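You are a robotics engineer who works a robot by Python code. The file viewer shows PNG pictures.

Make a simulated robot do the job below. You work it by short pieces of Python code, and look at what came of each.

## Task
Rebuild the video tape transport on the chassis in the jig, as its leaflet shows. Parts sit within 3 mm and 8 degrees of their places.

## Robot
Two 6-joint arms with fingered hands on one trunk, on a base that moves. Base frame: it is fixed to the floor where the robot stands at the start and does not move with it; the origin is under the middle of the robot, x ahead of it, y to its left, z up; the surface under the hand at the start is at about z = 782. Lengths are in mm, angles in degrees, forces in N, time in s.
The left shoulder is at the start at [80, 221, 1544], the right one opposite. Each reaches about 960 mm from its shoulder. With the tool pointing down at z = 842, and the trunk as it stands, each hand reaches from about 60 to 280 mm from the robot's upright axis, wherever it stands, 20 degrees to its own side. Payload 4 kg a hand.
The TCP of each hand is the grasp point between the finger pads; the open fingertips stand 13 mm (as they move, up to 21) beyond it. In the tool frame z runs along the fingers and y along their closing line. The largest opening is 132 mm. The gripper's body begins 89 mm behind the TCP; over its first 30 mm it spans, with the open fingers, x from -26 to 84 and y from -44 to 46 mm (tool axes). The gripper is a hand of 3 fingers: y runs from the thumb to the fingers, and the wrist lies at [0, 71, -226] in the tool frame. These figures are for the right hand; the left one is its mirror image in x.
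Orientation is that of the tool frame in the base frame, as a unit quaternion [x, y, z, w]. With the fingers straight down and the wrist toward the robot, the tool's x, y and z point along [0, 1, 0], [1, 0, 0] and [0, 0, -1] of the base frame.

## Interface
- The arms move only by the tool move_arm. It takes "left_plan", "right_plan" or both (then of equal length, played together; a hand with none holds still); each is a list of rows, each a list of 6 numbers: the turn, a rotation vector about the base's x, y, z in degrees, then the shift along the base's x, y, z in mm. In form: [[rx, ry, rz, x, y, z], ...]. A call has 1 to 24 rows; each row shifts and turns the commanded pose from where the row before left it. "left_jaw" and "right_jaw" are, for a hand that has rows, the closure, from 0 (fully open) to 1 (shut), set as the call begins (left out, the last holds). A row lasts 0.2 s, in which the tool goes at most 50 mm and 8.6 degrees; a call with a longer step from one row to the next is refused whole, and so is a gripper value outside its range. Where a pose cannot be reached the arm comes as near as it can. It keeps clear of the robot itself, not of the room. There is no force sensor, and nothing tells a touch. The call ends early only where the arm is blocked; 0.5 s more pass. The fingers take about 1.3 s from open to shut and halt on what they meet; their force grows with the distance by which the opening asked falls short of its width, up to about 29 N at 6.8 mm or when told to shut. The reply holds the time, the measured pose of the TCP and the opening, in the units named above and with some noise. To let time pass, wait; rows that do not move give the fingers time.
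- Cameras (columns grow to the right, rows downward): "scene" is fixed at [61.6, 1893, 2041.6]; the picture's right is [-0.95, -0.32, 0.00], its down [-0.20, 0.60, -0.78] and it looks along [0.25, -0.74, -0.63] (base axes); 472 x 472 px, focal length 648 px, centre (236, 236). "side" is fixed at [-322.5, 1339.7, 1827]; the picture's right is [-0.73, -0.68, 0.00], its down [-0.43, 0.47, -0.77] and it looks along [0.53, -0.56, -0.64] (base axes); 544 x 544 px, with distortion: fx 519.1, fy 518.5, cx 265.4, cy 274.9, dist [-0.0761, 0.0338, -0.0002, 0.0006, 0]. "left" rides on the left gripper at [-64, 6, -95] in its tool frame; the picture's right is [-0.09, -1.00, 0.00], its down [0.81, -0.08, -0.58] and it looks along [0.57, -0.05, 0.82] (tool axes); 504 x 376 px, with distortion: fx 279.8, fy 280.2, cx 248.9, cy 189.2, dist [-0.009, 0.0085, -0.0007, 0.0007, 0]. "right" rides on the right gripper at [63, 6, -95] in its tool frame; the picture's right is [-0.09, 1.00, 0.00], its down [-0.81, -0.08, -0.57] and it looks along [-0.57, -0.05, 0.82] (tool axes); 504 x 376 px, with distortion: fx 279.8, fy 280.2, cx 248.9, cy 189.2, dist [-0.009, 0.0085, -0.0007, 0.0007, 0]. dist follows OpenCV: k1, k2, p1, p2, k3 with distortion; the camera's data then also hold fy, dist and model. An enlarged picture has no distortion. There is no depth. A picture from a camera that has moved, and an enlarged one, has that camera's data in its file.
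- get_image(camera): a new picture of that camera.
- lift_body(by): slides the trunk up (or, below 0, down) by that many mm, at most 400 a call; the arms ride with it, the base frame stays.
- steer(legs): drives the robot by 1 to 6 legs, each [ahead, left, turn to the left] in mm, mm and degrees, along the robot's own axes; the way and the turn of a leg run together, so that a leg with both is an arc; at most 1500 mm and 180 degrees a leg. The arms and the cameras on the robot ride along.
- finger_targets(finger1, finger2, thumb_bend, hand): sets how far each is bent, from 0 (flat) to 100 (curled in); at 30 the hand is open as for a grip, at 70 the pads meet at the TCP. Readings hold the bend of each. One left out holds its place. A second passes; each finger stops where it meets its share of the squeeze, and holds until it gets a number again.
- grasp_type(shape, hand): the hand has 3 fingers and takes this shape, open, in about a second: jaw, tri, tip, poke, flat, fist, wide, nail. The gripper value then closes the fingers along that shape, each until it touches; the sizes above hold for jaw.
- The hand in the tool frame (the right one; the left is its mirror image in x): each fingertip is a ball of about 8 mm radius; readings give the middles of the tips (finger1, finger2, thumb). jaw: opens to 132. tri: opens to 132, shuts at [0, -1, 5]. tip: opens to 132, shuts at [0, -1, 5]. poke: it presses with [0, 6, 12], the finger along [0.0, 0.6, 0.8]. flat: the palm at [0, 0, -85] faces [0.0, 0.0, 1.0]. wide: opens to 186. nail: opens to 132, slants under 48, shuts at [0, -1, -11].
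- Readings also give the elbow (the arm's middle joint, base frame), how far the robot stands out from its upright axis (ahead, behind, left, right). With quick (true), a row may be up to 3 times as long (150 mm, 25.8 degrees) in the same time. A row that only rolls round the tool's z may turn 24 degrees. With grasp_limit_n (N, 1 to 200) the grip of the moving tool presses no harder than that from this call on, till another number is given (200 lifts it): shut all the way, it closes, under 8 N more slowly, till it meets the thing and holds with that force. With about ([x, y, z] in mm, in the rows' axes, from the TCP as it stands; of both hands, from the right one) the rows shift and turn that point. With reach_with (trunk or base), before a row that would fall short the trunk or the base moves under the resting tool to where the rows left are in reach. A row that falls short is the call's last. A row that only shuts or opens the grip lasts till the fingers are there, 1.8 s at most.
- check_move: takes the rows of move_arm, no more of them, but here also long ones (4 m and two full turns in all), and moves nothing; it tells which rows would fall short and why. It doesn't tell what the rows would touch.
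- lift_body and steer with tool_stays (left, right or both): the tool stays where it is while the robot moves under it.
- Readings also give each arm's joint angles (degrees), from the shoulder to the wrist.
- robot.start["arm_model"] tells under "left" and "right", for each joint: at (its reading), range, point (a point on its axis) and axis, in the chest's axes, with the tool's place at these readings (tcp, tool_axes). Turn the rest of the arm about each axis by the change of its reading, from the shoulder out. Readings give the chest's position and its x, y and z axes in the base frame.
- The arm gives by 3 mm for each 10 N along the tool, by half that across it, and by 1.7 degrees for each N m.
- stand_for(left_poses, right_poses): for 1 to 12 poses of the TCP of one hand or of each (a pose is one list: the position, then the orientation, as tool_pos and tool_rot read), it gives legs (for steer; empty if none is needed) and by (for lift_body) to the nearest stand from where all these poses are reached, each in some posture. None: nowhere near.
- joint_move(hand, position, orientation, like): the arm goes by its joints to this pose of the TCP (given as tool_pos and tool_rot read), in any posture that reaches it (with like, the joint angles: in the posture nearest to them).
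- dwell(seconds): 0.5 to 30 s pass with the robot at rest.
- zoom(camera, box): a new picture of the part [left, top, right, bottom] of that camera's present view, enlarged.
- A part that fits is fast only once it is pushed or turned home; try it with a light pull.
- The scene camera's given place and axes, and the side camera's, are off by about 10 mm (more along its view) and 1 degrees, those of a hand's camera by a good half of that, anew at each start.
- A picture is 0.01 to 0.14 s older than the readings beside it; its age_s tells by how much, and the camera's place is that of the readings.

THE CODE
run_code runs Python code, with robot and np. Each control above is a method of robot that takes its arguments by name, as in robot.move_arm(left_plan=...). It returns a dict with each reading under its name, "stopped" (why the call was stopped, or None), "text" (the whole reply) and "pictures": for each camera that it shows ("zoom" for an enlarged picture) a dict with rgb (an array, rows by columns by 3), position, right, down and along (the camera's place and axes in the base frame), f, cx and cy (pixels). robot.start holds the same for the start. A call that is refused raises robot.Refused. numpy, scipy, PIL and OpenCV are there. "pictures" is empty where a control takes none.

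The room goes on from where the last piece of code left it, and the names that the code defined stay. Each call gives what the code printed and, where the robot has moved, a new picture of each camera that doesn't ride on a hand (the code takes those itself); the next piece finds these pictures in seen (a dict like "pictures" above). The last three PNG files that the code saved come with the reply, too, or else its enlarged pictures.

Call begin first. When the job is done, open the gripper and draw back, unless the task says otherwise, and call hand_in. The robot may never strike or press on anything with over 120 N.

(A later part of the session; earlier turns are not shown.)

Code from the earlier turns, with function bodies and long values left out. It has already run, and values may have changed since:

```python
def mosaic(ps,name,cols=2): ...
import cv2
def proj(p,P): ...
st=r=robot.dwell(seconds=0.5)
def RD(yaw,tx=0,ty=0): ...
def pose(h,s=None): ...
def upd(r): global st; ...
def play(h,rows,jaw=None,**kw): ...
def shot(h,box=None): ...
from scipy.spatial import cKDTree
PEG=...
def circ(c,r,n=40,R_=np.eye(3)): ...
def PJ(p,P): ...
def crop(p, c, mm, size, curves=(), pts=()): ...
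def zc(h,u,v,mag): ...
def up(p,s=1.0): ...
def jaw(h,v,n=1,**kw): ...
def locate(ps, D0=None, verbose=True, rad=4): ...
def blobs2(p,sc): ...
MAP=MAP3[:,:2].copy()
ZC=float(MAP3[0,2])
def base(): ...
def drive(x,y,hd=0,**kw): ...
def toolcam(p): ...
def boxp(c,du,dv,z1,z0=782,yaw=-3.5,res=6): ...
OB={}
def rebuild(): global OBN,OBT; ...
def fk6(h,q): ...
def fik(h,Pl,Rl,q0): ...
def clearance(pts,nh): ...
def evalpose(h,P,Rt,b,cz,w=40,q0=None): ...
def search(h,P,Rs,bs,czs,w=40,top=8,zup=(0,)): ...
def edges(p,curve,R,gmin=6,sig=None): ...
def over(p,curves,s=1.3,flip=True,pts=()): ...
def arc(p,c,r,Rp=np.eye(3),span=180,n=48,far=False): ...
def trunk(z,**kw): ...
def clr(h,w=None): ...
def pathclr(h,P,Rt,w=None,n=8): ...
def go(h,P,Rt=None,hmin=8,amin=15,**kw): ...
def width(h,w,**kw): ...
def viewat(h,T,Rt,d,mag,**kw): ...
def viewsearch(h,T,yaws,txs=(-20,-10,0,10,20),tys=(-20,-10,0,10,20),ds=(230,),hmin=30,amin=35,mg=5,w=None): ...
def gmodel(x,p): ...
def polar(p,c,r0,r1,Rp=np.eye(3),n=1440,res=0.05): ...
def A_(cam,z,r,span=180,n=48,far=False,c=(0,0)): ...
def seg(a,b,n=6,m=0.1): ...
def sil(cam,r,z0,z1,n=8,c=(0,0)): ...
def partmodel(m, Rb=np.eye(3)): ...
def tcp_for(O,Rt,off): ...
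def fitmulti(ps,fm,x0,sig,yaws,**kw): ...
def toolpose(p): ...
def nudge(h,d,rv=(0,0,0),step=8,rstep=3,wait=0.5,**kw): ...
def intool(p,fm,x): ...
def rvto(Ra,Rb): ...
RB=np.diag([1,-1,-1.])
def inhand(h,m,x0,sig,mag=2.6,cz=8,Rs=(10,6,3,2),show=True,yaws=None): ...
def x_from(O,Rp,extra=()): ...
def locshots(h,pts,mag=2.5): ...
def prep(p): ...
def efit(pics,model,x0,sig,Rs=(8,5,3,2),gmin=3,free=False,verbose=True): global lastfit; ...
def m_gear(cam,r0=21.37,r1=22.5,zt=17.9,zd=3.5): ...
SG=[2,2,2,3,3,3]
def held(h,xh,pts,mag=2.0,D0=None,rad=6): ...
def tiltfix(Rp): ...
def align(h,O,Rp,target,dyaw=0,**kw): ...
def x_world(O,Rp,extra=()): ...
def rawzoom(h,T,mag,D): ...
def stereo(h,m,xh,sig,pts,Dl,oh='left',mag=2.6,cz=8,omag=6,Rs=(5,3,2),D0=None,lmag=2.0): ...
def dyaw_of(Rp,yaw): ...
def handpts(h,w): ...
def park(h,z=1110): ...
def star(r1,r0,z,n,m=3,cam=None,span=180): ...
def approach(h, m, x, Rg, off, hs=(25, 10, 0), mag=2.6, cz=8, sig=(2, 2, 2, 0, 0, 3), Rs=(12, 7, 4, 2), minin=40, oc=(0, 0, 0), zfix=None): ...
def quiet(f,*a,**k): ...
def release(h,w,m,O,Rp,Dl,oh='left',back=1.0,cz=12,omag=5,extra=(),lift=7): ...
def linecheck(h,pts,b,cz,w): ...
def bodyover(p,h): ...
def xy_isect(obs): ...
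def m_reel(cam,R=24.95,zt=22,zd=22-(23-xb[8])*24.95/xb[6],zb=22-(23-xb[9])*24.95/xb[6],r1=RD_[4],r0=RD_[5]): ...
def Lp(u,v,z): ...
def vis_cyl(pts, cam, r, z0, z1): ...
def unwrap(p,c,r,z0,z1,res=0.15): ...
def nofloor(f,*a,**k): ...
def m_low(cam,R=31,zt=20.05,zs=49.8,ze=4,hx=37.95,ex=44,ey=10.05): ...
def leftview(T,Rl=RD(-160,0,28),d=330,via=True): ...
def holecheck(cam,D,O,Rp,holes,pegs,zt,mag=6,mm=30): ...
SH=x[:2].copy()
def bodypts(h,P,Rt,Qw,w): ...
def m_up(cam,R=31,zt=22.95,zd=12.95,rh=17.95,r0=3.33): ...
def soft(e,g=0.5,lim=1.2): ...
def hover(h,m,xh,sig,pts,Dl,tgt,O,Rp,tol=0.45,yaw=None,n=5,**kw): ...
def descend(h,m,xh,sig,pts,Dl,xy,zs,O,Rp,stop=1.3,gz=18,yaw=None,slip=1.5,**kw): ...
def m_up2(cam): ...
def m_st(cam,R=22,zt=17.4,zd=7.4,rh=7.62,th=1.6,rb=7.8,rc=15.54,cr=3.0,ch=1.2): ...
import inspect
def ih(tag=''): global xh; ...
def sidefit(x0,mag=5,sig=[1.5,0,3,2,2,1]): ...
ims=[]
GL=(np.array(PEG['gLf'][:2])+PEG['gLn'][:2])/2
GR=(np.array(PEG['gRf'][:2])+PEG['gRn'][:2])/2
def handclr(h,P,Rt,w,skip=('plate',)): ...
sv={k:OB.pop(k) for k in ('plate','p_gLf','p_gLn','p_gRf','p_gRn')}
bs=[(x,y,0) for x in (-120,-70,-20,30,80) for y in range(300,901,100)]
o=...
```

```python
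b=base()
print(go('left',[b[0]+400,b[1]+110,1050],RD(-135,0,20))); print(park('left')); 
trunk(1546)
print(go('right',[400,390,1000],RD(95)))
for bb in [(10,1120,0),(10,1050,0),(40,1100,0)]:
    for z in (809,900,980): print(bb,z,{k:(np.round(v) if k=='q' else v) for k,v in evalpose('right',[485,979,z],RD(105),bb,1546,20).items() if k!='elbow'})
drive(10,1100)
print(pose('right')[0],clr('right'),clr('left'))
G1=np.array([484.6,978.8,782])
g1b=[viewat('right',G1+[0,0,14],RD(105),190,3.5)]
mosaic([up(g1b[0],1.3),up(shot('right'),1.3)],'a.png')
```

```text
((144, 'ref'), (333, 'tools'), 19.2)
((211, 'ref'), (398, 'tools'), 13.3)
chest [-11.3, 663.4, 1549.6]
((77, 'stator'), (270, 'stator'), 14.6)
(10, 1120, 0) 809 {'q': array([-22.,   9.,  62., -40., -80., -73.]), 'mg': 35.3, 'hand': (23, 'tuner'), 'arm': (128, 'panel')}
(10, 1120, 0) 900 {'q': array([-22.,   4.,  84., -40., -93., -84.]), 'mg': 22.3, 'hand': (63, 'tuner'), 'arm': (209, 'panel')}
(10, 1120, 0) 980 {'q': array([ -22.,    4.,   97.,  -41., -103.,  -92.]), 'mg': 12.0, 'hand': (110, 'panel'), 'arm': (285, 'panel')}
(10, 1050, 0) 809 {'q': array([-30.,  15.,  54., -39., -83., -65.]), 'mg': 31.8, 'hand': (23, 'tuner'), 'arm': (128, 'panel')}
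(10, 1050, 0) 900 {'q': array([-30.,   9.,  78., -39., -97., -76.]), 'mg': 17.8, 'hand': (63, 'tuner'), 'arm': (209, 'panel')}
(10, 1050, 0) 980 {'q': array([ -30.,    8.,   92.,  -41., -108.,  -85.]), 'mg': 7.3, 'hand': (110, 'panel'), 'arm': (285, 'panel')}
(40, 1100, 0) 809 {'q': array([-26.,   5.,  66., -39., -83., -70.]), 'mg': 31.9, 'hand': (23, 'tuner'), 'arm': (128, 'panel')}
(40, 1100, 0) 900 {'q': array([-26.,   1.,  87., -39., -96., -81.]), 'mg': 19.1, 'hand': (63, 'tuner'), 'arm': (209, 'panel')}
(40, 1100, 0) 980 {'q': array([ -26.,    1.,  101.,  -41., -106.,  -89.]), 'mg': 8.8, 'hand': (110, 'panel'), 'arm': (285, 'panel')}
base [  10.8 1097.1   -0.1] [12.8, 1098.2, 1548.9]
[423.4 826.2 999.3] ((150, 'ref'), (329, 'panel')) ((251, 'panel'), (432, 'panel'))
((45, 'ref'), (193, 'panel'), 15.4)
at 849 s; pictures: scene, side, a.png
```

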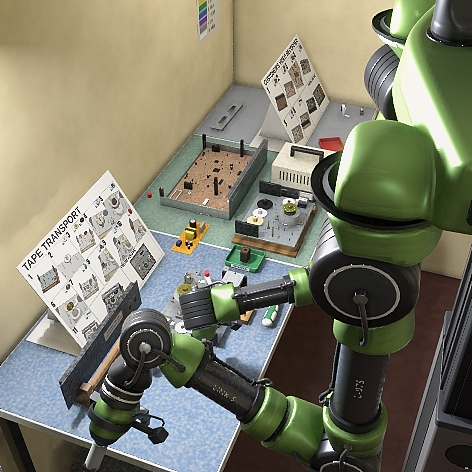

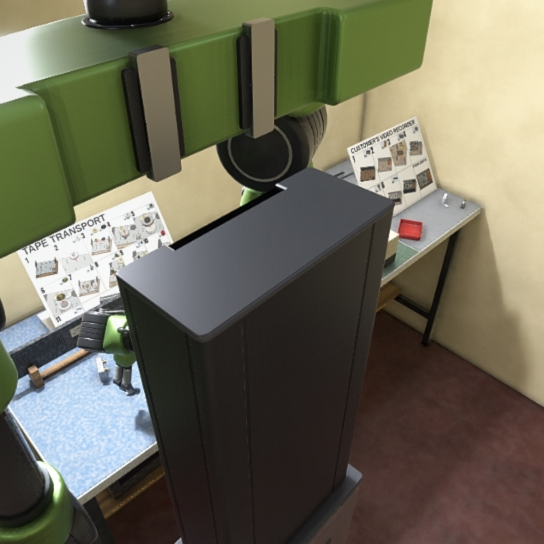

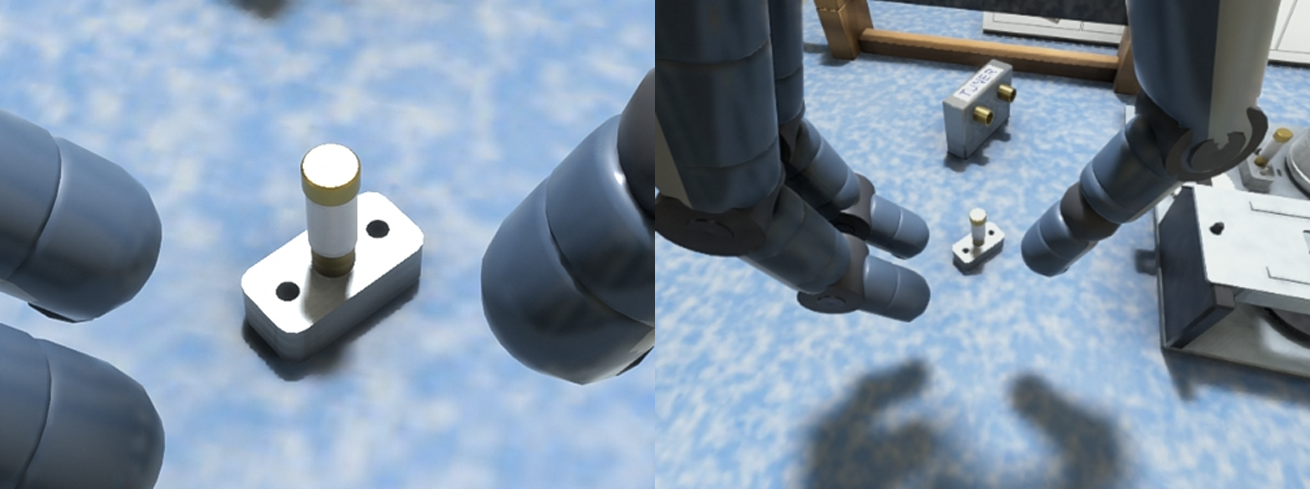

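```python
def rrect(L,W,r,z,n=60):
    # points along a rounded rectangle with outward normals
    P=[];N=[]
    a,b=L/2-r,W/2-r
    for k,(sx,sy) in enumerate(((1,1),(-1,1),(-1,-1),(1,-1))):
        for t in np.radians(np.array([22,45,68])+90*k): P.append([sx*a+r*np.cos(t),sy*b+r*np.sin(t),z]); N.append([np.cos(t),np.sin(t)])
        if k==0: pts=[[x,W/2] for x in np.linspace(a,-a,12)]; nn=[0,1]
        if k==1: pts=[[-L/2,y] for y in np.linspace(b,-b,6)]; nn=[-1,0]
        if k==2: pts=[[x,-W/2] for x in np.linspace(-a,a,12)]; nn=[0,-1]
        if k==3: pts=[[L/2,y] for y in np.linspace(-b,b,6)]; nn=[1,0]
        for p in pts: P.append([*p,z]); N.append(nn)
    return np.array(P,float),np.array(N,float)
def m_g(cam,L=28,W=14,hb=10,zt=32,rc=4.0,rr=3.5,hp=9,rh=1.8,r=3.0):
    top,N=rrect(L,W,r,hb)
    cs=[top,circ([hp,0,hb],rh,12),circ([-hp,0,hb],rh,12),A_(cam,zt,rc,n=20)]+sil(cam,rr,16,27,8)
    return cs
fg=partmodel(m_g)
g1b.append(viewat('right',G1+[0,0,14],RD(140,0,12),190,3.5))
g1b.append(viewat('right',G1+[0,0,14],RD(80,0,-10),190,3.5))
x0=np.r_[G1,0,0,-49]
xs=[]
for p in g1b:
    x,_=efit([p],fg,x0,[3,3,0,0,0,4],Rs=(16,10,6,3)); xs.append(x)
x0=np.r_[np.mean(xs,0),28,14,10,32,4,3.5,9,1.8,3]
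xg,ps=efit(g1b,fg,x0,[2,2,2,0,0,3,2,2,0,2,1,1,0.5,0.5,1],Rs=(10,6,3,2),free=True)
mosaic([over(p,fg(xg,p)) for p in ps],'a.png')
```

```text
((47, 'ref'), (187, 'panel'), 26.9)
((49, 'ref'), (186, 'panel'), 15.5)
fit [484.62 977.86 782.     0.     0.   -40.57] inl 60 / 108 med 0.36 sd [0.03 0.03 0.19]
fit [485.13 977.7  782.     0.     0.   -40.65] inl 67 / 108 med 0.34 sd [0.02 0.02 0.17]
fit [483.66 978.16 782.     0.     0.   -40.07] inl 49 / 108 med 0.53 sd [0.04 0.04 0.31]
fit [485.13 977.83 781.57   0.     0.   -40.56  28.05  14.06  10.    32.85   3.79   3.69   8.96   1.72   3.37] inl 262 / 324 med 0.09 sd [0.58 0.31 0.97 0.09 0.16 0.08]
at 855 s; pictures: scene, side, a.png
```

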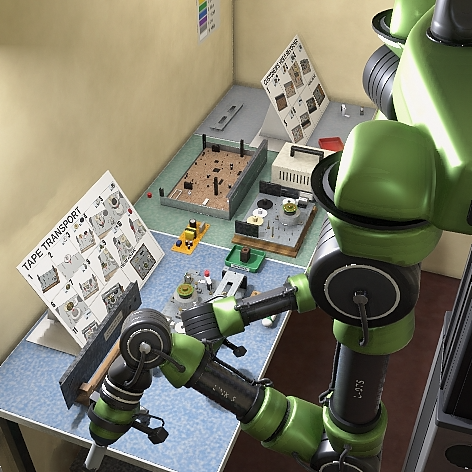

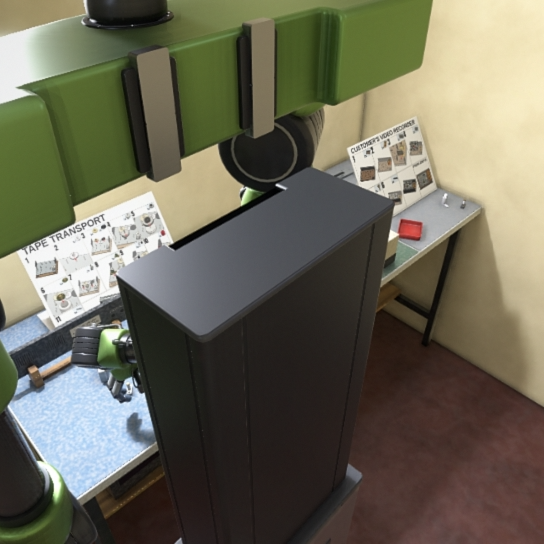

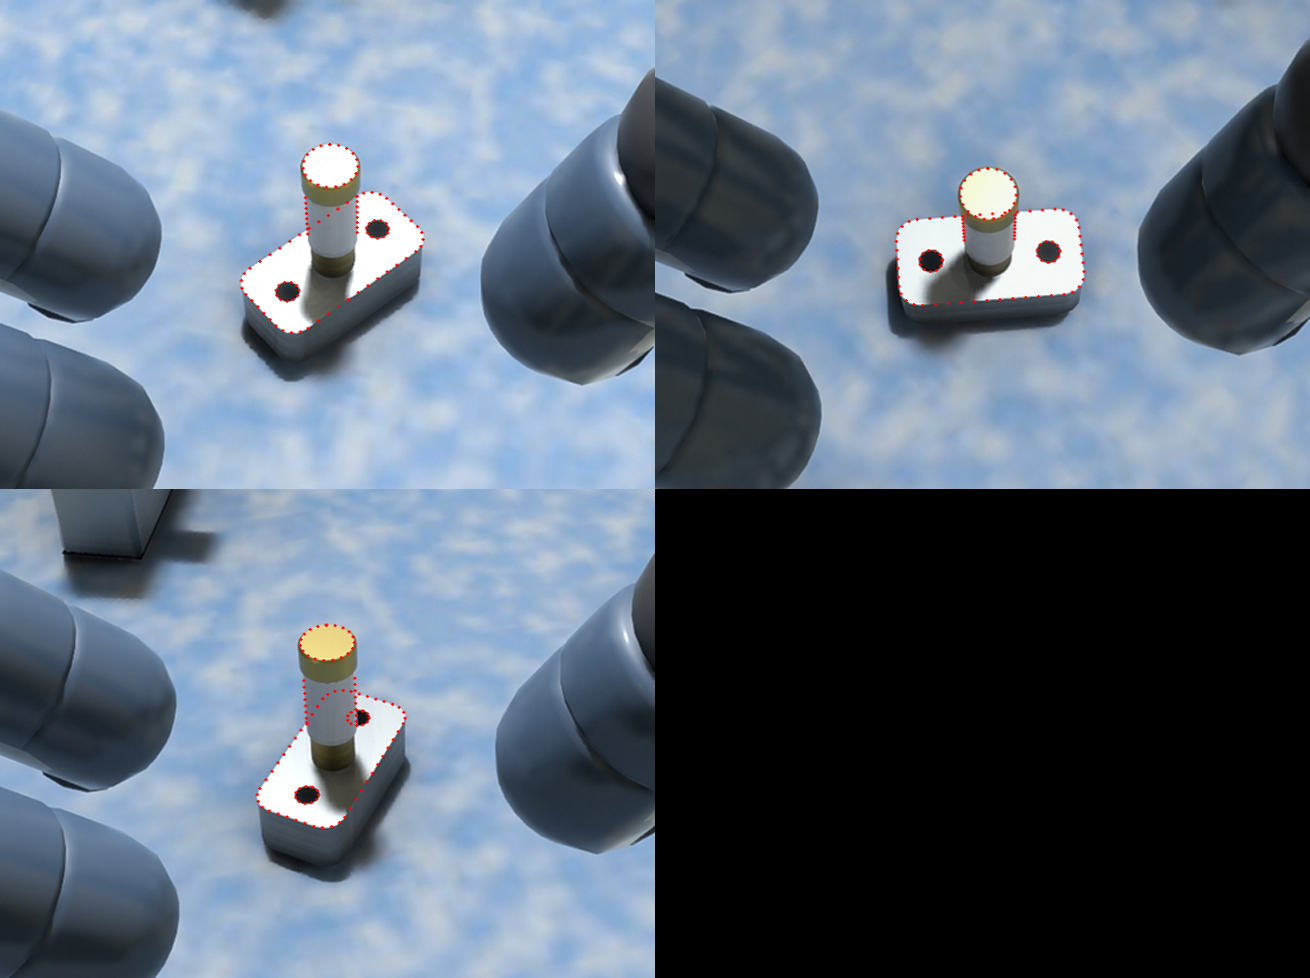

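```python
def m_g(cam,L=28,W=14,hb=10,zt=32.85,rc=3.8,rr=3.68,hp=8.97,rh=1.72,r=3.35):
    top,N=rrect(L,W,r,hb)
    return [top,circ([hp,0,hb],rh,12),circ([-hp,0,hb],rh,12),A_(cam,zt,rc,n=20)]+sil(cam,rr,16,27,8)
fg=partmodel(m_g); xg=xg[:6].copy()
YAWL=np.degrees(np.arctan2(PEG['gLf'][1]-PEG['gLn'][1],PEG['gLf'][0]-PEG['gLn'][0])); YAWR=np.degrees(np.arctan2(PEG['gRf'][1]-PEG['gRn'][1],PEG['gRf'][0]-PEG['gRn'][0])); print(YAWL,YAWR)
Rg=RD(150-(YAWL-xg[5]))
off=np.array([6,-0.5,4.3])
print(go('right',tcp_for(xg[:3]+[0,0,25+45],Rg,off),Rg))
width('right',18,grasp_limit_n=200)
xg,xh,ovs=approach('right',m_g,xg,Rg,off,hs=(25,10,0,0),mag=2.8,cz=15,oc=(0,0,25),minin=30)
print(xh,st['right_fingertips'])
mosaic(ovs[1:],'a.png')
```

```text
-3.8135404080408186 -3.1365695423151774
((29, 'tuner'), (171, 'panel'), 17.1)
fit [486.56 978.51 781.37   0.     0.   -40.61] inl 88 / 108 med 0.09 sd [0.08 0.03 0.21 0.14]
   move [  0.62   1.38 -18.94] [ 0.03 -0.4   0.32]
fit [485.08 977.5  780.82   0.     0.   -40.47] inl 86 / 108 med 0.09 sd [0.07 0.03 0.16 0.14]
   move [  0.12  -0.72 -15.44] [-0.11  0.08 -0.23]
fit [486.55 977.91 781.17   0.     0.   -40.58] inl 66 / 108 med 0.14 sd [0.06 0.03 0.14 0.16]
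   move [ -0.79  -0.01 -10.03] [-0.2   0.18 -0.18]
fit [485.75 978.78 780.69   0.     0.   -40.66] inl 72 / 108 med 0.14 sd [0.07 0.03 0.13 0.14]
   move [-0.36 -0.14  0.14] [ 0.34 -0.26  0.4 ]
fit [485.74 978.12 780.88   0.     0.   -40.51] inl 70 / 108 med 0.16 sd [0.06 0.03 0.13 0.15]
in tool [ 5.29 -0.74  4.63]
[  5.37  -0.83  29.63   0.22  -0.19 116.07] [[12.5, 16.9, 5.1], [-12.2, 16.6, 5.4], [-0.2, -17.8, 3.7]]
at 863 s; pictures: scene, side, a.png
```

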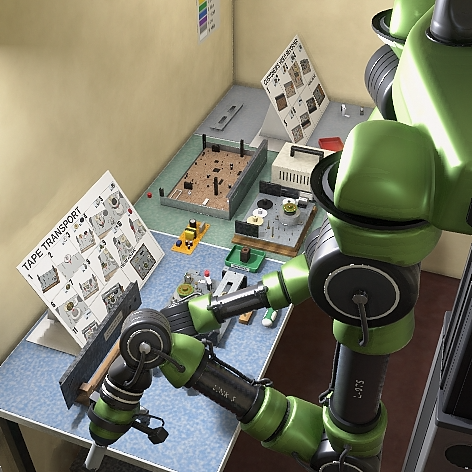

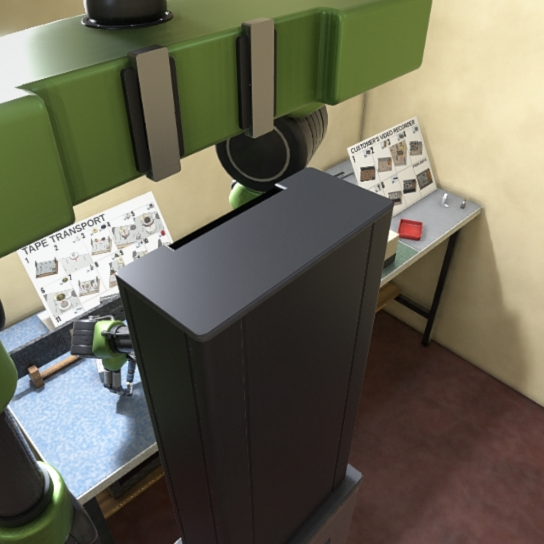

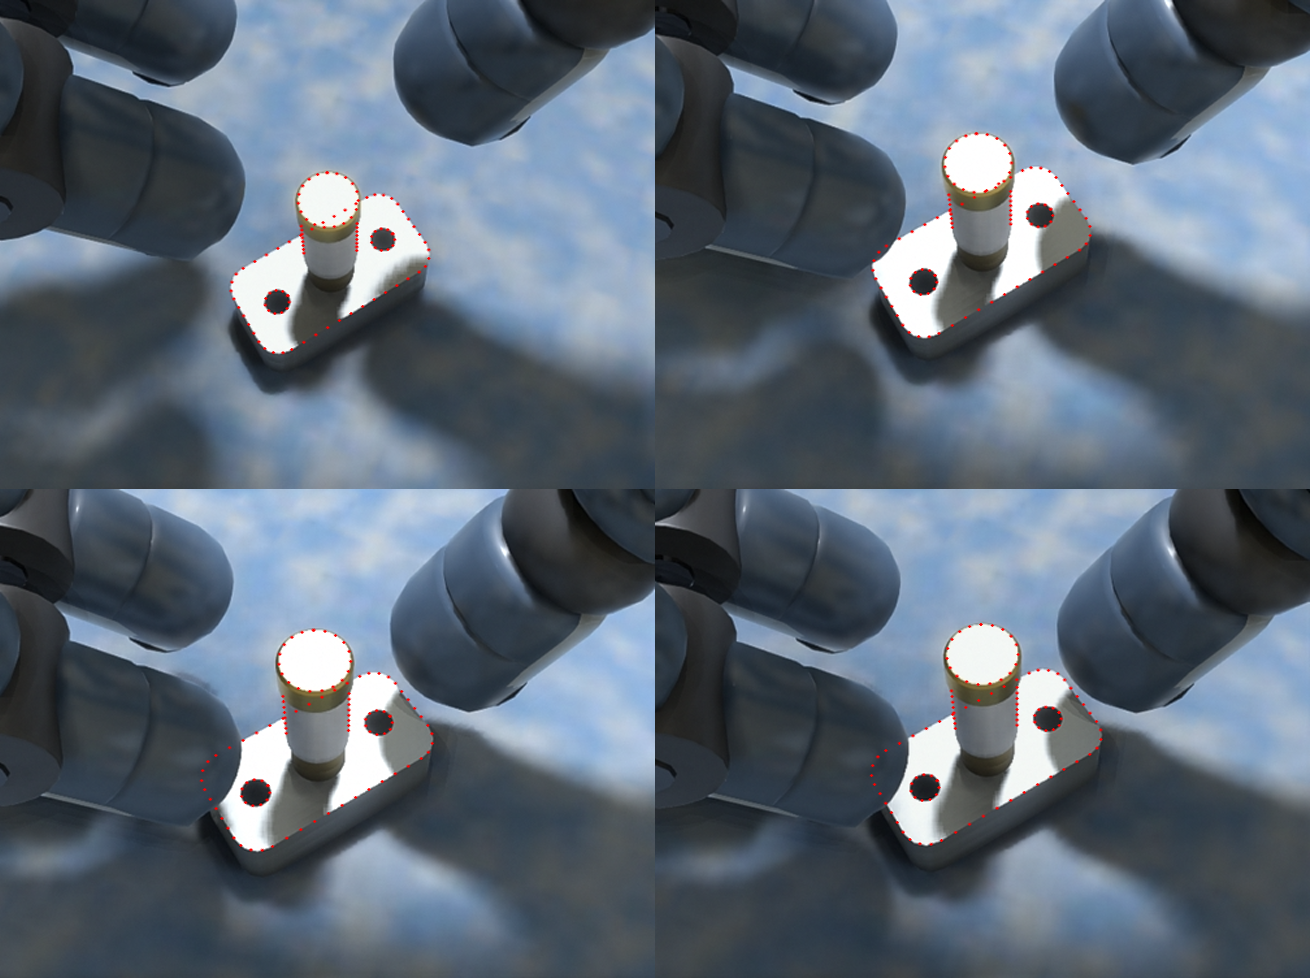

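```python
SGG=[2,2,2,3,3,4]
def ih(tag='',m=None,mag=2.8,cz=15,sig=None,Rs=(10,6,3,2)):
    global xh
    xh,ov=quiet(inhand,'right',m or MM,xh,sig or SG,mag=mag,cz=cz,Rs=Rs)
    print(tag,xh,lastfit['inl'],pose('right')[0],st['right_fingertips'],st['right_gripper_width'])
    return ov
MM=m_g; SG=SGG
P,Rt=pose('right'); nudge('right',Rt@np.array([xh[0]-6,xh[1]+0.5,0])*0.8); 
width('right',9,grasp_limit_n=4); upd(robot.dwell(seconds=0.5)); o1=ih('9')
jaw('right',0.992,n=3,grasp_limit_n=4); upd(robot.dwell(seconds=0.7)); o2=ih('closed')
mosaic([o1,o2],'a.png')
```

```text
9 [  5.38  -0.89  29.68   0.27  -0.04 116.06] 60 [490.2 981.2 811.6] [[12.2, 12.3, 6.2], [-12.2, 13.1, 5.8], [0.0, -13.8, 4.0]] 9.0
closed [  6.45  -1.63  29.52   3.06  -2.45 111.31] 21 [490.2 981.2 811.7] [[12.5, 8.2, 6.0], [-12.3, 3.8, 4.1], [0.0, -8.5, 3.9]] 0.1
at 868 s; pictures: scene, side, a.png
```

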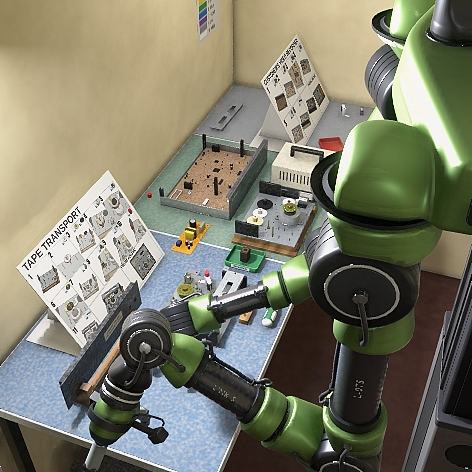

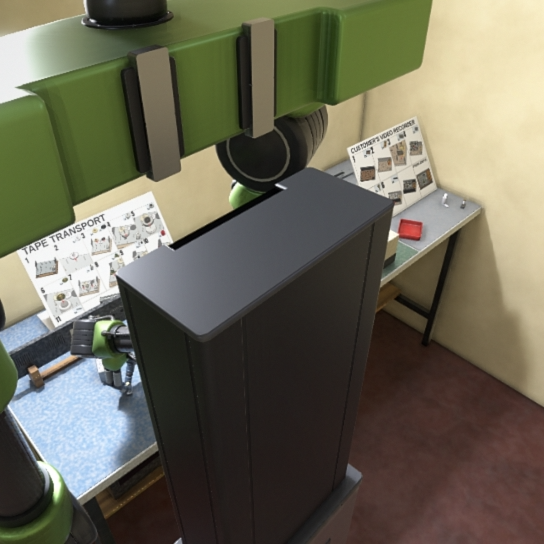

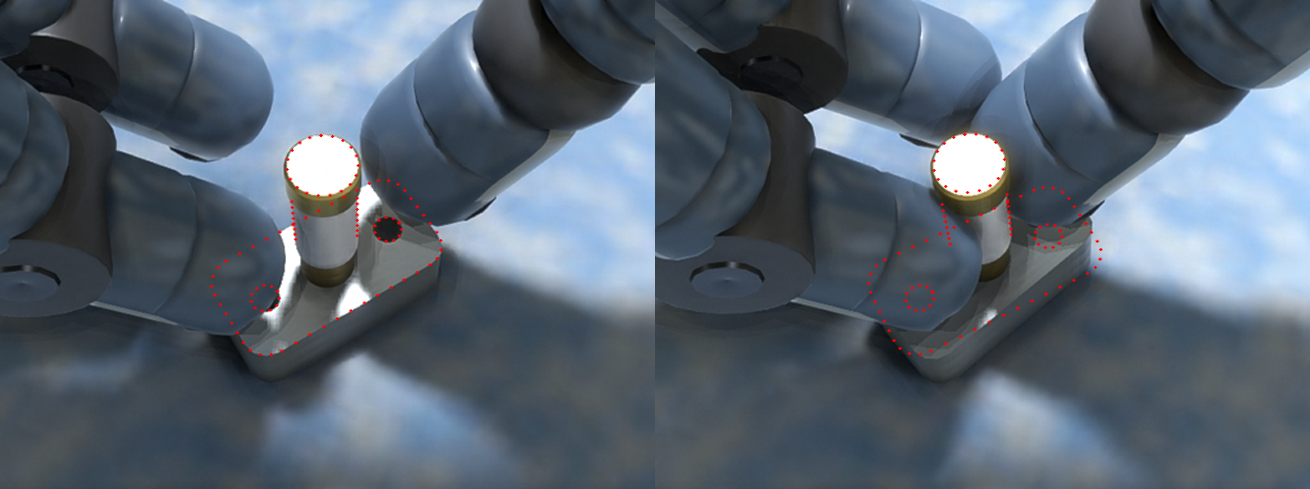

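```python
def m_g(cam,L=28,W=14,hb=10,zt=32.85,rc=3.8,rr=3.68,hp=8.97,rh=1.72,r=3.35,z0=0.3):
    top,N=rrect(L,W,r,hb); bot=top.copy(); bot[:,2]=z0
    d=np.array(cam[:2])-bot[:,:2]; d/=np.linalg.norm(d,axis=1)[:,None]; vis=np.sum(d*N,1)>0.25
    i0=np.argmin(vis) ; idx=(np.arange(len(vis))+i0)%len(vis); idx=idx[vis[idx]]
    return [top,bot[idx],circ([hp,0,hb],rh,12),circ([-hp,0,hb],rh,12),A_(cam,zt,rc,n=20)]+sil(cam,rr,16,27,8)
MM=m_g; fg=partmodel(m_g)
def bright(im,g=0.6): return (255*(np.asarray(im)/255.)**g).astype(np.uint8)
xh=np.array([5.6,-0.3,29.6,0,0,122.])
xh,o1=inhand('right',m_g,xh,[1,1,0.5,1,1,4],mag=2.8,cz=15,yaws=(-4,0,4,8))
nudge('right',[0,0,5],step=1.5); o2=ih('lift',Rs=(5,3,2))
for i in range(3):
    upd(robot.dwell(seconds=10)); o3=ih('t',Rs=(5,3,2))
mosaic([bright(o) for o in (o1,o2,o3,up(zc('right',250,190,3),1.3))],'a.png')
```

```text
Traceback (most recent call last):
  File "code52", line 6, in inhand
    x=efit([q],fmh,x0,sig,Rs=Rs)[0] if yaws is None else fitmulti([q],fmh,x0,sig,yaws,Rs=Rs)
                                                         ~~~~~~~~^^^^^^^^^^^^^^^^^^^^^^^^^^^
  File "code49", line 7, in fitmulti
    x,_=efit(ps,fm,xx,sig,verbose=False,**kw); n=sum(int(np.sum((np.abs(np.sum((PJ(p,c)-e)*nn,1))<0.7)&ok)) for p in ps for c in fm(x,p) for e,nn,ok in [edges(p,c,2,5)])
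        ~~~~^^^^^^^^^^^^^^^^^^^^^^^^^^^^^^^^^
  File "code56", line 24, in efit
    o=least_squares(f,y,loss='cauchy',f_scale=1.2*max(1,R/3),max_nfev=15); y=o.x
  File "code56", line 20, in f
    for p,(e,nn,ok) in zip(ps,E): r.append(np.sum((PJ(p,np.concatenate(model(x,p)))-e)*nn,1)[ok]/0.5)
                                                   ~~~~~~~~~~~~~~~~~~~~~~~~~~~~~~~~^~
ValueError: operands could not be broadcast together with shapes (130,2) (129,2)
at 868 s; pictures: 2003_zoom.png
```

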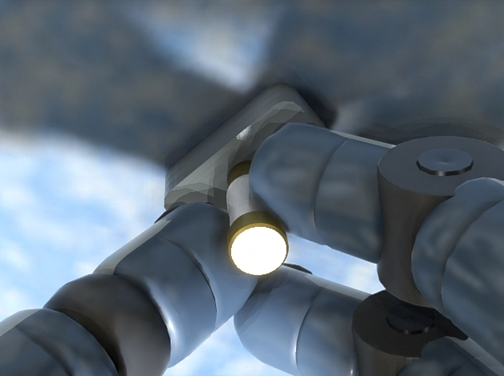

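```python
def m_g(cam,L=28,W=14,hb=10,zt=32.85,rc=3.8,rr=3.68,hp=8.97,rh=1.72,r=3.35,z0=0.3):
    top,N=rrect(L,W,r,hb); bot=top[:18].copy(); bot[:,2]=z0
    if cam[1]<0: bot[:,1]*=-1
    return [top,bot,circ([hp,0,hb],rh,12),circ([-hp,0,hb],rh,12),A_(cam,zt,rc,n=20)]+sil(cam,rr,16,27,8)
MM=m_g; fg=partmodel(m_g)
xh=np.array([5.6,-0.3,29.6,0,0,122.])
xh,o1=inhand('right',m_g,xh,[1,1,0.5,1,1,4],mag=2.8,cz=15,yaws=(-4,0,4,8))
nudge('right',[0,0,5],step=1.5); o2=ih('lift',Rs=(5,3,2))
for i in range(3):
    upd(robot.dwell(seconds=10)); o3=ih('t',Rs=(5,3,2))
mosaic([bright(o) for o in (o1,o2,o3,up(zc('right',250,190,3),1.3))],'a.png')
```

```text
best 30 / 126 [  4.67  -1.12  28.34   2.23   2.3  124.61]
lift [  5.04  -1.21  27.94   2.76   2.67 125.85] 40 [491.6 980.1 815.4] [[12.5, 8.2, 6.0], [-12.3, 3.8, 4.1], [0.0, -8.5, 3.9]] 0.1
t [  6.32  -1.4   25.41   2.22   3.09 125.43] 33 [491.6 980.1 815.4] [[12.5, 8.2, 6.0], [-12.6, 2.5, 4.3], [-0.5, -8.3, 4.1]] 0.1
t [  6.35  -1.3   25.49   1.53   2.93 125.57] 33 [491.6 980.1 815.4] [[12.5, 8.2, 6.0], [-12.6, 2.5, 4.3], [-0.5, -8.3, 4.1]] 0.1
t [  6.47  -1.28  25.12   1.46   3.13 125.52] 39 [491.6 980.1 815.4] [[12.5, 8.2, 6.0], [-12.6, 2.5, 4.3], [-0.5, -8.3, 4.1]] 0.1
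at 899 s; pictures: scene, side, a.png
```

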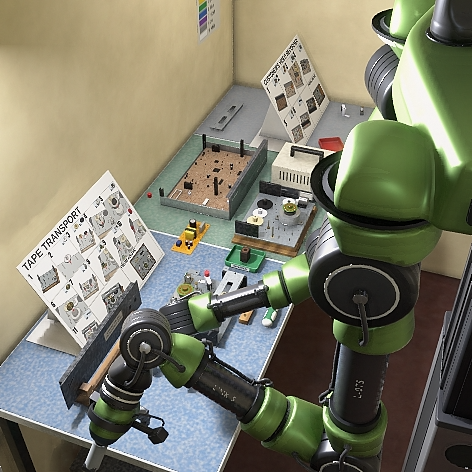

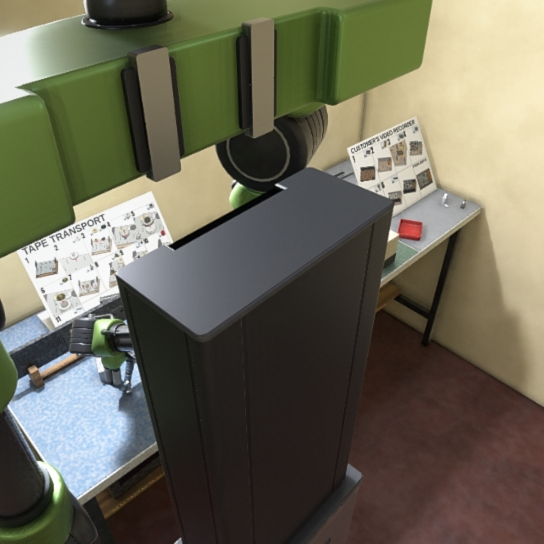

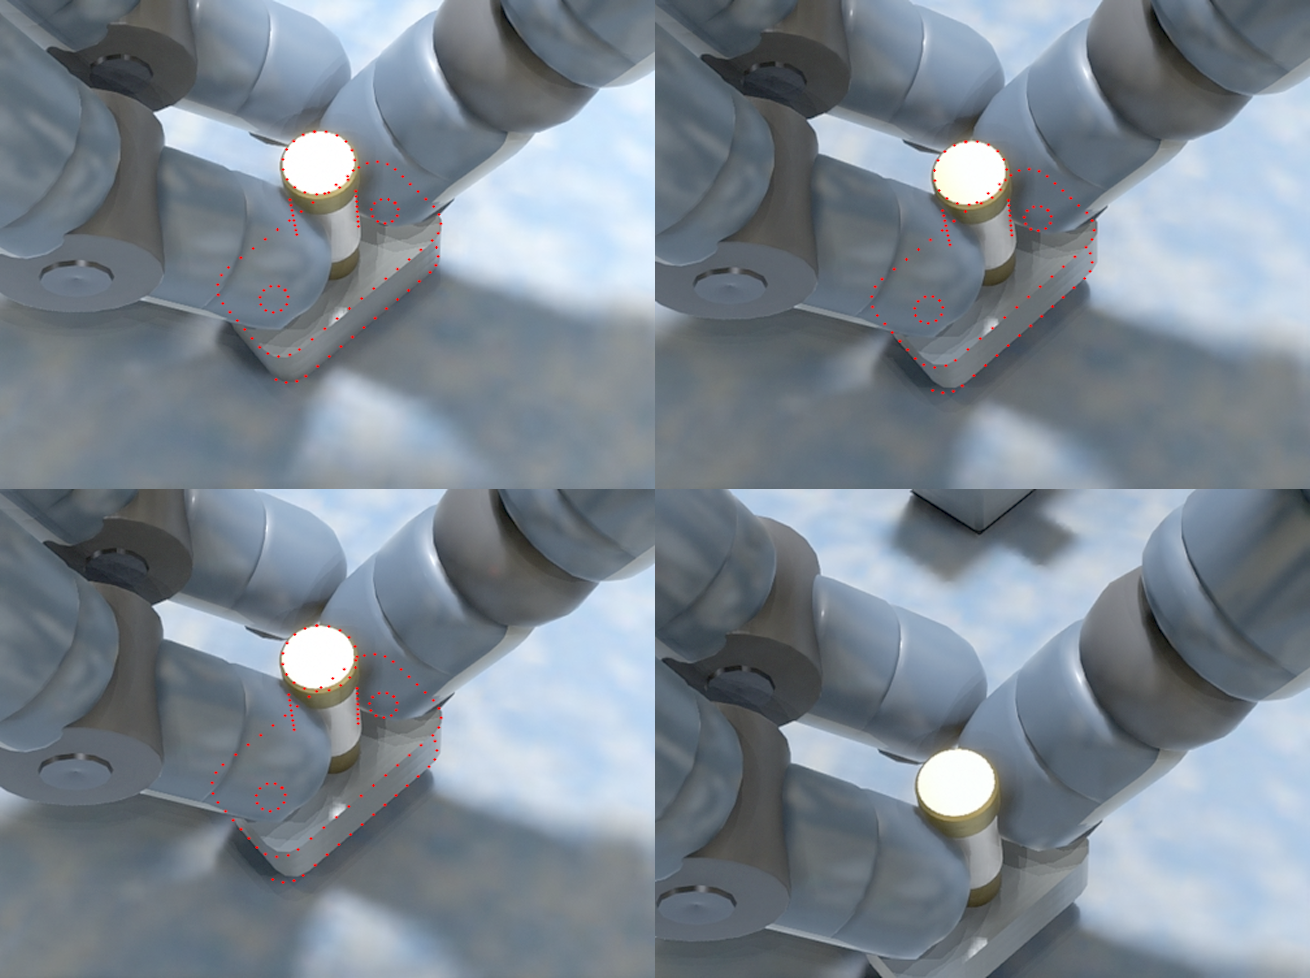

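```python
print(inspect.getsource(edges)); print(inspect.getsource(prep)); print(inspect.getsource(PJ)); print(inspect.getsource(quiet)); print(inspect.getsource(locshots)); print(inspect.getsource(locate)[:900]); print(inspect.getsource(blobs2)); print(len(MAP)); print(np.round(MAP).astype(int).tolist())
```

```text
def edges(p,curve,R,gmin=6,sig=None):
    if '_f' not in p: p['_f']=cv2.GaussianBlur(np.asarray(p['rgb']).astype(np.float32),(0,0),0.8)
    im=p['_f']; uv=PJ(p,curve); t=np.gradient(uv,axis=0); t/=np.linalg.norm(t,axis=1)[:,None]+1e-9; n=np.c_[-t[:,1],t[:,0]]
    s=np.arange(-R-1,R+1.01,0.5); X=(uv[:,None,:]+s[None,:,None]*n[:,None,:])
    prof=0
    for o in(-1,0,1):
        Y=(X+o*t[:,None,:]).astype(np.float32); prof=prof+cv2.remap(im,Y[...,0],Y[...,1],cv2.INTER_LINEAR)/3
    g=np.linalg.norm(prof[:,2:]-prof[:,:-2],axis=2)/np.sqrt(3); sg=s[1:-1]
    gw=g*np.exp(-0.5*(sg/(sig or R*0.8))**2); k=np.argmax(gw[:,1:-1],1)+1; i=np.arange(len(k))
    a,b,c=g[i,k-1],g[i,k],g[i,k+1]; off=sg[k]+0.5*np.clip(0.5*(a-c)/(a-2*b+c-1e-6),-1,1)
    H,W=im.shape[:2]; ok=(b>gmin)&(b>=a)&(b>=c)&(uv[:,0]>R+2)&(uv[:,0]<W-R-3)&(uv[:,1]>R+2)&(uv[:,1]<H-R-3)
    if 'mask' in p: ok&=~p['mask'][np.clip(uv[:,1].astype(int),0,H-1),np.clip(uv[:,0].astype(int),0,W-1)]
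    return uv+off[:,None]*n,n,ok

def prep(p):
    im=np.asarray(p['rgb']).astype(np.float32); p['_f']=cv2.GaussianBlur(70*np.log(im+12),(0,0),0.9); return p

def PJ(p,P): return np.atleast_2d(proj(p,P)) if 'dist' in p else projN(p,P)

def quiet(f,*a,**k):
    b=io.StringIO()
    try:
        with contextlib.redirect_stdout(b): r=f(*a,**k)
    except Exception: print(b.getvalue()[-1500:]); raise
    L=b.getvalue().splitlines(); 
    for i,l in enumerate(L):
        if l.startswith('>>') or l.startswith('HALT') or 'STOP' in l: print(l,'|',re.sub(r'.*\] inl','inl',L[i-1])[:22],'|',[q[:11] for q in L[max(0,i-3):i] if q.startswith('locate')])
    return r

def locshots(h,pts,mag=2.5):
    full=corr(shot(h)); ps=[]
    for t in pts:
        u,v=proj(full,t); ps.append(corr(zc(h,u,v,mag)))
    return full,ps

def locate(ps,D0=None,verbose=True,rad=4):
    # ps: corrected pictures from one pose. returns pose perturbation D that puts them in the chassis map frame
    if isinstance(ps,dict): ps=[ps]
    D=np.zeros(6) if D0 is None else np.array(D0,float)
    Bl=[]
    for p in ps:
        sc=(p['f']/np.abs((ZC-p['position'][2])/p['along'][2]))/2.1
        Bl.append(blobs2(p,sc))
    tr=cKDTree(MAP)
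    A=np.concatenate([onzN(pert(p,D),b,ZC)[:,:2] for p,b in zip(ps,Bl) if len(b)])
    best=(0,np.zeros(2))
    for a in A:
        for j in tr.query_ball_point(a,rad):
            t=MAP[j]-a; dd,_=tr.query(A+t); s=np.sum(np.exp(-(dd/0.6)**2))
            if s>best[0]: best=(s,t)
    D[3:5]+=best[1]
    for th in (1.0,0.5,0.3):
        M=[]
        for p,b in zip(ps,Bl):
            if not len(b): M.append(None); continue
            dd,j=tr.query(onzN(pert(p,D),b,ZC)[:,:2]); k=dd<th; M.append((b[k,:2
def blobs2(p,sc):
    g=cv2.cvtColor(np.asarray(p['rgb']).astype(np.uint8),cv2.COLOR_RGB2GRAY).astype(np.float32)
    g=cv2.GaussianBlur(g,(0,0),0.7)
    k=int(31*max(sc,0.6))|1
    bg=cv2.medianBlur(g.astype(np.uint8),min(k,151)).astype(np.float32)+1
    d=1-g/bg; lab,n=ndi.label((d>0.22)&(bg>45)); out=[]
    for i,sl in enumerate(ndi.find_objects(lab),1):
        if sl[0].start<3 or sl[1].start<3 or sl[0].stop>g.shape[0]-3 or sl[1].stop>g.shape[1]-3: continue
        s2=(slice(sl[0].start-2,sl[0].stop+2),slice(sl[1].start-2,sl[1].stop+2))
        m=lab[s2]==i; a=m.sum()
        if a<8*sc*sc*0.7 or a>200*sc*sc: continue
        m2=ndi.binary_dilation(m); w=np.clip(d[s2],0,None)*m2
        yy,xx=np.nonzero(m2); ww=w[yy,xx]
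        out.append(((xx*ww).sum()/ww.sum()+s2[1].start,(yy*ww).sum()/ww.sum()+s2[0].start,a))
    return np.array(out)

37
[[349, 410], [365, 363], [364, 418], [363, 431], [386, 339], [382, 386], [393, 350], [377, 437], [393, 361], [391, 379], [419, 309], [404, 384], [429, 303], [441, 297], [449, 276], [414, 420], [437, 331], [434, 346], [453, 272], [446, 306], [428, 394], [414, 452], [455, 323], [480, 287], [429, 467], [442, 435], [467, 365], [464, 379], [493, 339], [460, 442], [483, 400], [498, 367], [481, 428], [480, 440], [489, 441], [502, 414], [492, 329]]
at 899 s; pictures: none, as the robot has not moved
```

```python
def fspheres(h='right'):
    S=[]; T=np.array(st[h+'_fingertips'],float); sx=1 if h=='right' else -1
    for i,t in enumerate(T):
        w=2*(abs(t[1])-8); I=lambda v:float(np.interp(w,[-8,8,28,60,132],v))
        if i<2: x=np.sign(t[0])*12; ch=[(x,t[1],t[2],8.3),(x,I([19,26,35.5,49,76]),I([-8,-9,-10,-11.5,-15]),9.5),(x,I([35,40,46,54,66]),I([-39,-41,-43,-46,-49]),10.5),(x,30,-95,12)]
        else: ch=[(0,t[1],t[2],8.8),(0,-I([19,26,35,47,73]),-15,10),(0,-I([44,49,56,63,72]),I([-39,-41,-43,-47,-51]),11),(0,-30,-95,13)]
        for a,b in zip(ch[:-1],ch[1:]):
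            for s in np.linspace(0,1,10): S.append(np.array(a)*(1-s)+np.array(b)*s)
    return np.array(S)
def withocc(p,P=None,Rt=None,h='right'):
    S=fspheres(h)
    if P is not None: S[:,:3]=P+S[:,:3]@Rt.T
    p['occ']=S; return p
if 'edges0' not in globals(): edges0=edges
def occluded(p,curve):
    c=np.array(p['position'],float); d=np.array(curve)-c; L=np.linalg.norm(d,axis=1); d/=L[:,None]; S=p['occ']; v=S[:,:3]-c
    t=d@v.T; D2=np.sum(v*v,1)[None]-t*t; r=S[:,3][None]+0.3
    return np.any((D2<r*r)&(t-np.sqrt(np.clip(r*r-D2,0,None))<L[:,None]-2.5),1)
def edges(p,curve,R,gmin=6,sig=None):
    e,n,ok=edges0(p,curve,R,gmin,sig)
    if 'occ' in p: ok=ok&~occluded(p,curve)
    return e,n,ok
def over(p,curves,s=1.3,flip=True,pts=()):
    im=cv2.resize(np.asarray(p['rgb']).astype(np.uint8),None,fx=s,fy=s,interpolation=cv2.INTER_CUBIC)
    if im.mean()<95: im=(255*(im/255.)**0.65).astype(np.uint8)
    for c in curves:
        if 'occ' in p: c=np.array(c)[~occluded(p,c)]
        if not len(c): continue
        for u,v in (PJ(p,c)+.5)*s-.5: cv2.circle(im,(int(round(u*16)),int(round(v*16))),14,(255,0,0),-1,cv2.LINE_AA,4)
    for P in pts:
        u,v=(PJ(p,P)[0]+.5)*s-.5; cv2.drawMarker(im,(int(round(u)),int(round(v))),(0,255,0),cv2.MARKER_CROSS,11,1)
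    return im[::-1,::-1] if flip else im
GM=1.6
def inhand(h,m,x0,sig,mag=2.6,cz=8,Rs=(10,6,3,2),show=True,yaws=None):
    fmh=partmodel(m,RB); O,Rp=fmh.PR(x0)
    pp=toolcam(shot(h)); u,v=proj(pp,O+Rp@[0,0,cz]); q=withocc(toolcam(zc(h,u,v,mag)),h=h)
    x=efit([q],fmh,x0,sig,Rs=Rs,gmin=GM)[0] if yaws is None else fitmulti([q],fmh,x0,sig,yaws,Rs=Rs,gmin=GM)
    global lastq; lastq=q
    return x,over(q,fmh(x,q))
def m_g(cam,L=28,W=14,hb=10,zt=32.85,rc=3.8,rr=3.68,hp=8.97,rh=1.72,r=3.35,z0=0.3):
    top,N=rrect(L,W,r,hb); bot=top[:18].copy(); bot[:,2]=z0
    if cam[1]<0: bot[:,1]*=-1
    return [top,bot,circ([hp,0,hb],rh,12),circ([-hp,0,hb],rh,12),A_(cam,zt,rc,n=20),A_(cam,zt-3.6,4.0,70,8),A_(cam,hb,3.2,70,8)]+sil(cam,rr,16,27,8)
MM=m_g; fg=partmodel(m_g)
ovs=[]
for x0 in ([5.6,-0.6,30,0,0,124.],[5,-1,29,2,2,126.]):
    xh,o1=inhand('right',m_g,np.array(x0),[1,1,0.7,2,2,3],mag=3.2,cz=15,Rs=(7,4,2)); ovs.append(o1)
mosaic(ovs,'a.png')
```

```text
fit [  6.2   -1.13  26.2    1.19   2.35 125.85] inl 36 / 142 med 0.1 sd [0.12 0.08 0.32 0.17 0.21 0.18]
fit [  5.47  -1.79  26.94   2.45   2.85 125.31] inl 42 / 142 med 0.14 sd [0.17 0.07 0.4  0.13 0.21 0.18]
at 899 s; pictures: a.png
```

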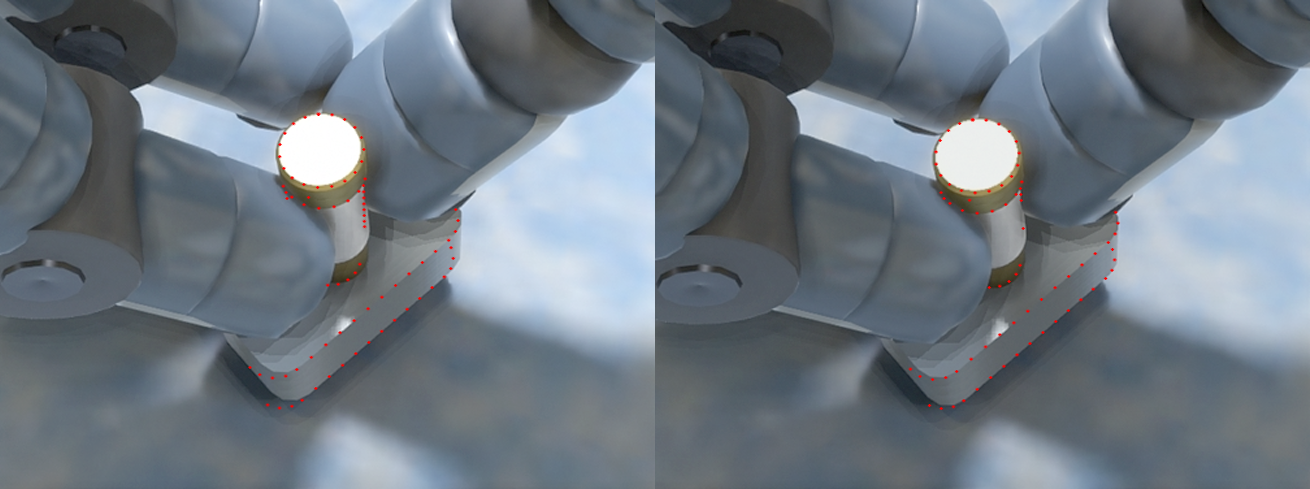

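```python
def m_g2(cam,z0=0.3,zc_=29.2,rc2=4.0,rb=3.2,zr=14.5):
    top,N=rrect(28,14,3.35,10); bot=top[:18].copy(); bot[:,2]=z0
    if cam[1]<0: bot[:,1]*=-1
    return [top,bot,circ([8.97,0,10],1.72,12),circ([-8.97,0,10],1.72,12),A_(cam,32.85,3.8,n=20),A_(cam,zc_,rc2,70,8),A_(cam,10,rb,70,8),A_(cam,zr,3.68,70,8)]+sil(cam,3.68,16,27,8)
f2=partmodel(m_g2)
x,ps=efit(g1b,f2,np.r_[485.13,977.83,781.57,0,0,-40.56,1.0,29.2,4,3.2,14.5],[1,1,1,0,0,1,2,1,0,0.5,2],Rs=(6,4,2),free=True,gmin=2)
mosaic([crop(p,x[:3]+[0,0,14],42,640,[])[::-1,::-1] for p in ps[:3:2]]+[over(p,f2(x,p)) for p in ps[:3:2]],'a.png')
```

```text
fit [485.01 977.82 781.71   0.     0.   -40.61   1.34  28.7    4.     3.32  15.83] inl 342 / 450 med 0.11 sd [0.31 0.29 0.4  0.09 0.07 0.05]
at 899 s; pictures: a.png
```

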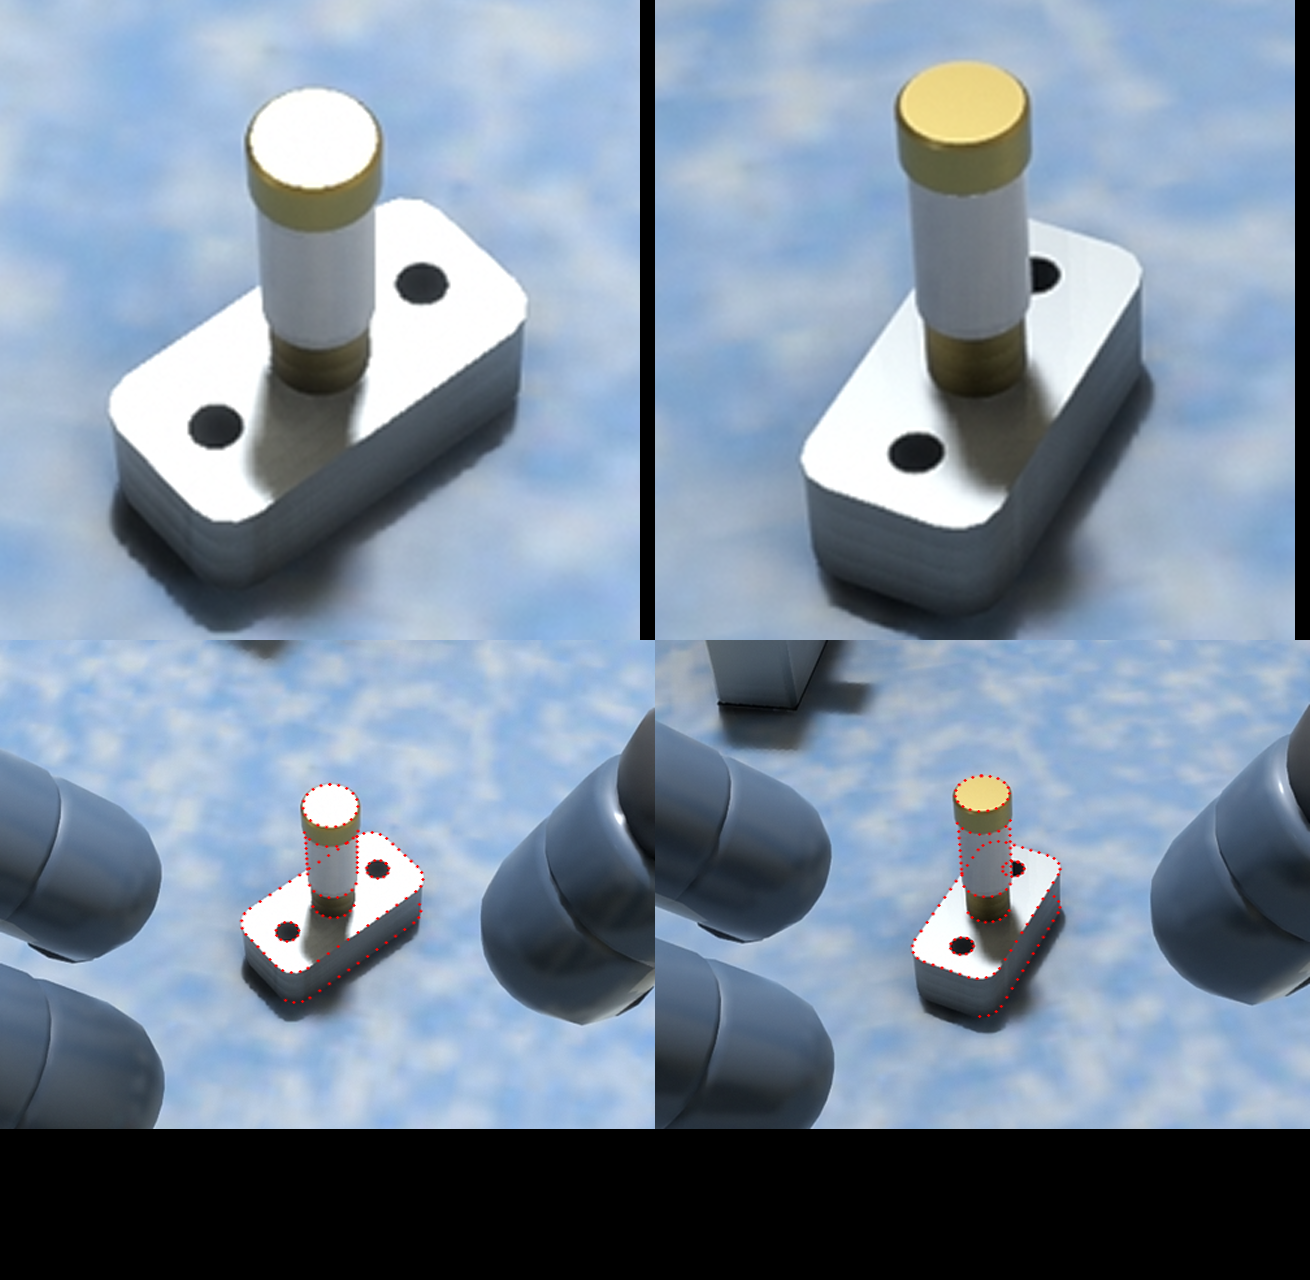

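```python
def m_g(cam):
    top,N=rrect(28,14,3.35,9); bot=top[:18].copy(); bot[:,2]=0.2
    if cam[1]<0: bot[:,1]*=-1
    return [top,bot,circ([8.97,0,9],1.72,12),circ([-8.97,0,9],1.72,12),A_(cam,31.85,3.8,n=20),A_(cam,27.7,4.0,70,8),A_(cam,9,3.3,70,8),A_(cam,14.8,3.68,70,8)]+sil(cam,3.68,15,27,8)
MM=m_g; fg=partmodel(m_g); SG=[1,1,0.7,2,2,3]
xh=np.array([5.6,-0.9,28.8,1,1,125.]); o1=ih('',mag=3.2,Rs=(7,4,2)); qa=lastq
for k in range(2):
    play('right',[[0,0,0,0,0,3],[0,0,0,8,0,0],[0,0,0,-8,0,0],[0,0,0,0,8,0],[0,0,0,0,-8,0],[0,0,6,0,0,8],[0,0,-6,0,0,-8],[0,0,0,0,0,-3]]); upd(robot.dwell(seconds=3))
    o2=ih('shake',mag=3.2,Rs=(5,3,2))
mosaic([o1,o2],'a.png')
```

```text
[  4.81  -2.19  27.89   3.23   1.65 125.32] 42 [491.6 980.1 815.4] [[12.5, 8.2, 6.0], [-12.6, 2.5, 4.3], [-0.5, -8.3, 4.1]] 0.1
shake [  4.73  -2.29  27.91   3.43   1.75 125.46] 51 [491.2 981.4 816.7] [[12.5, 8.2, 6.0], [-12.6, 2.5, 4.3], [-0.5, -8.3, 4.1]] 0.1
shake [  4.66  -2.31  28.11   3.44   1.66 125.46] 46 [491.7 980.6 817.2] [[12.5, 8.2, 6.0], [-12.6, 2.5, 4.3], [-0.5, -8.3, 4.1]] 0.1
at 909 s; pictures: scene, side, a.png
```

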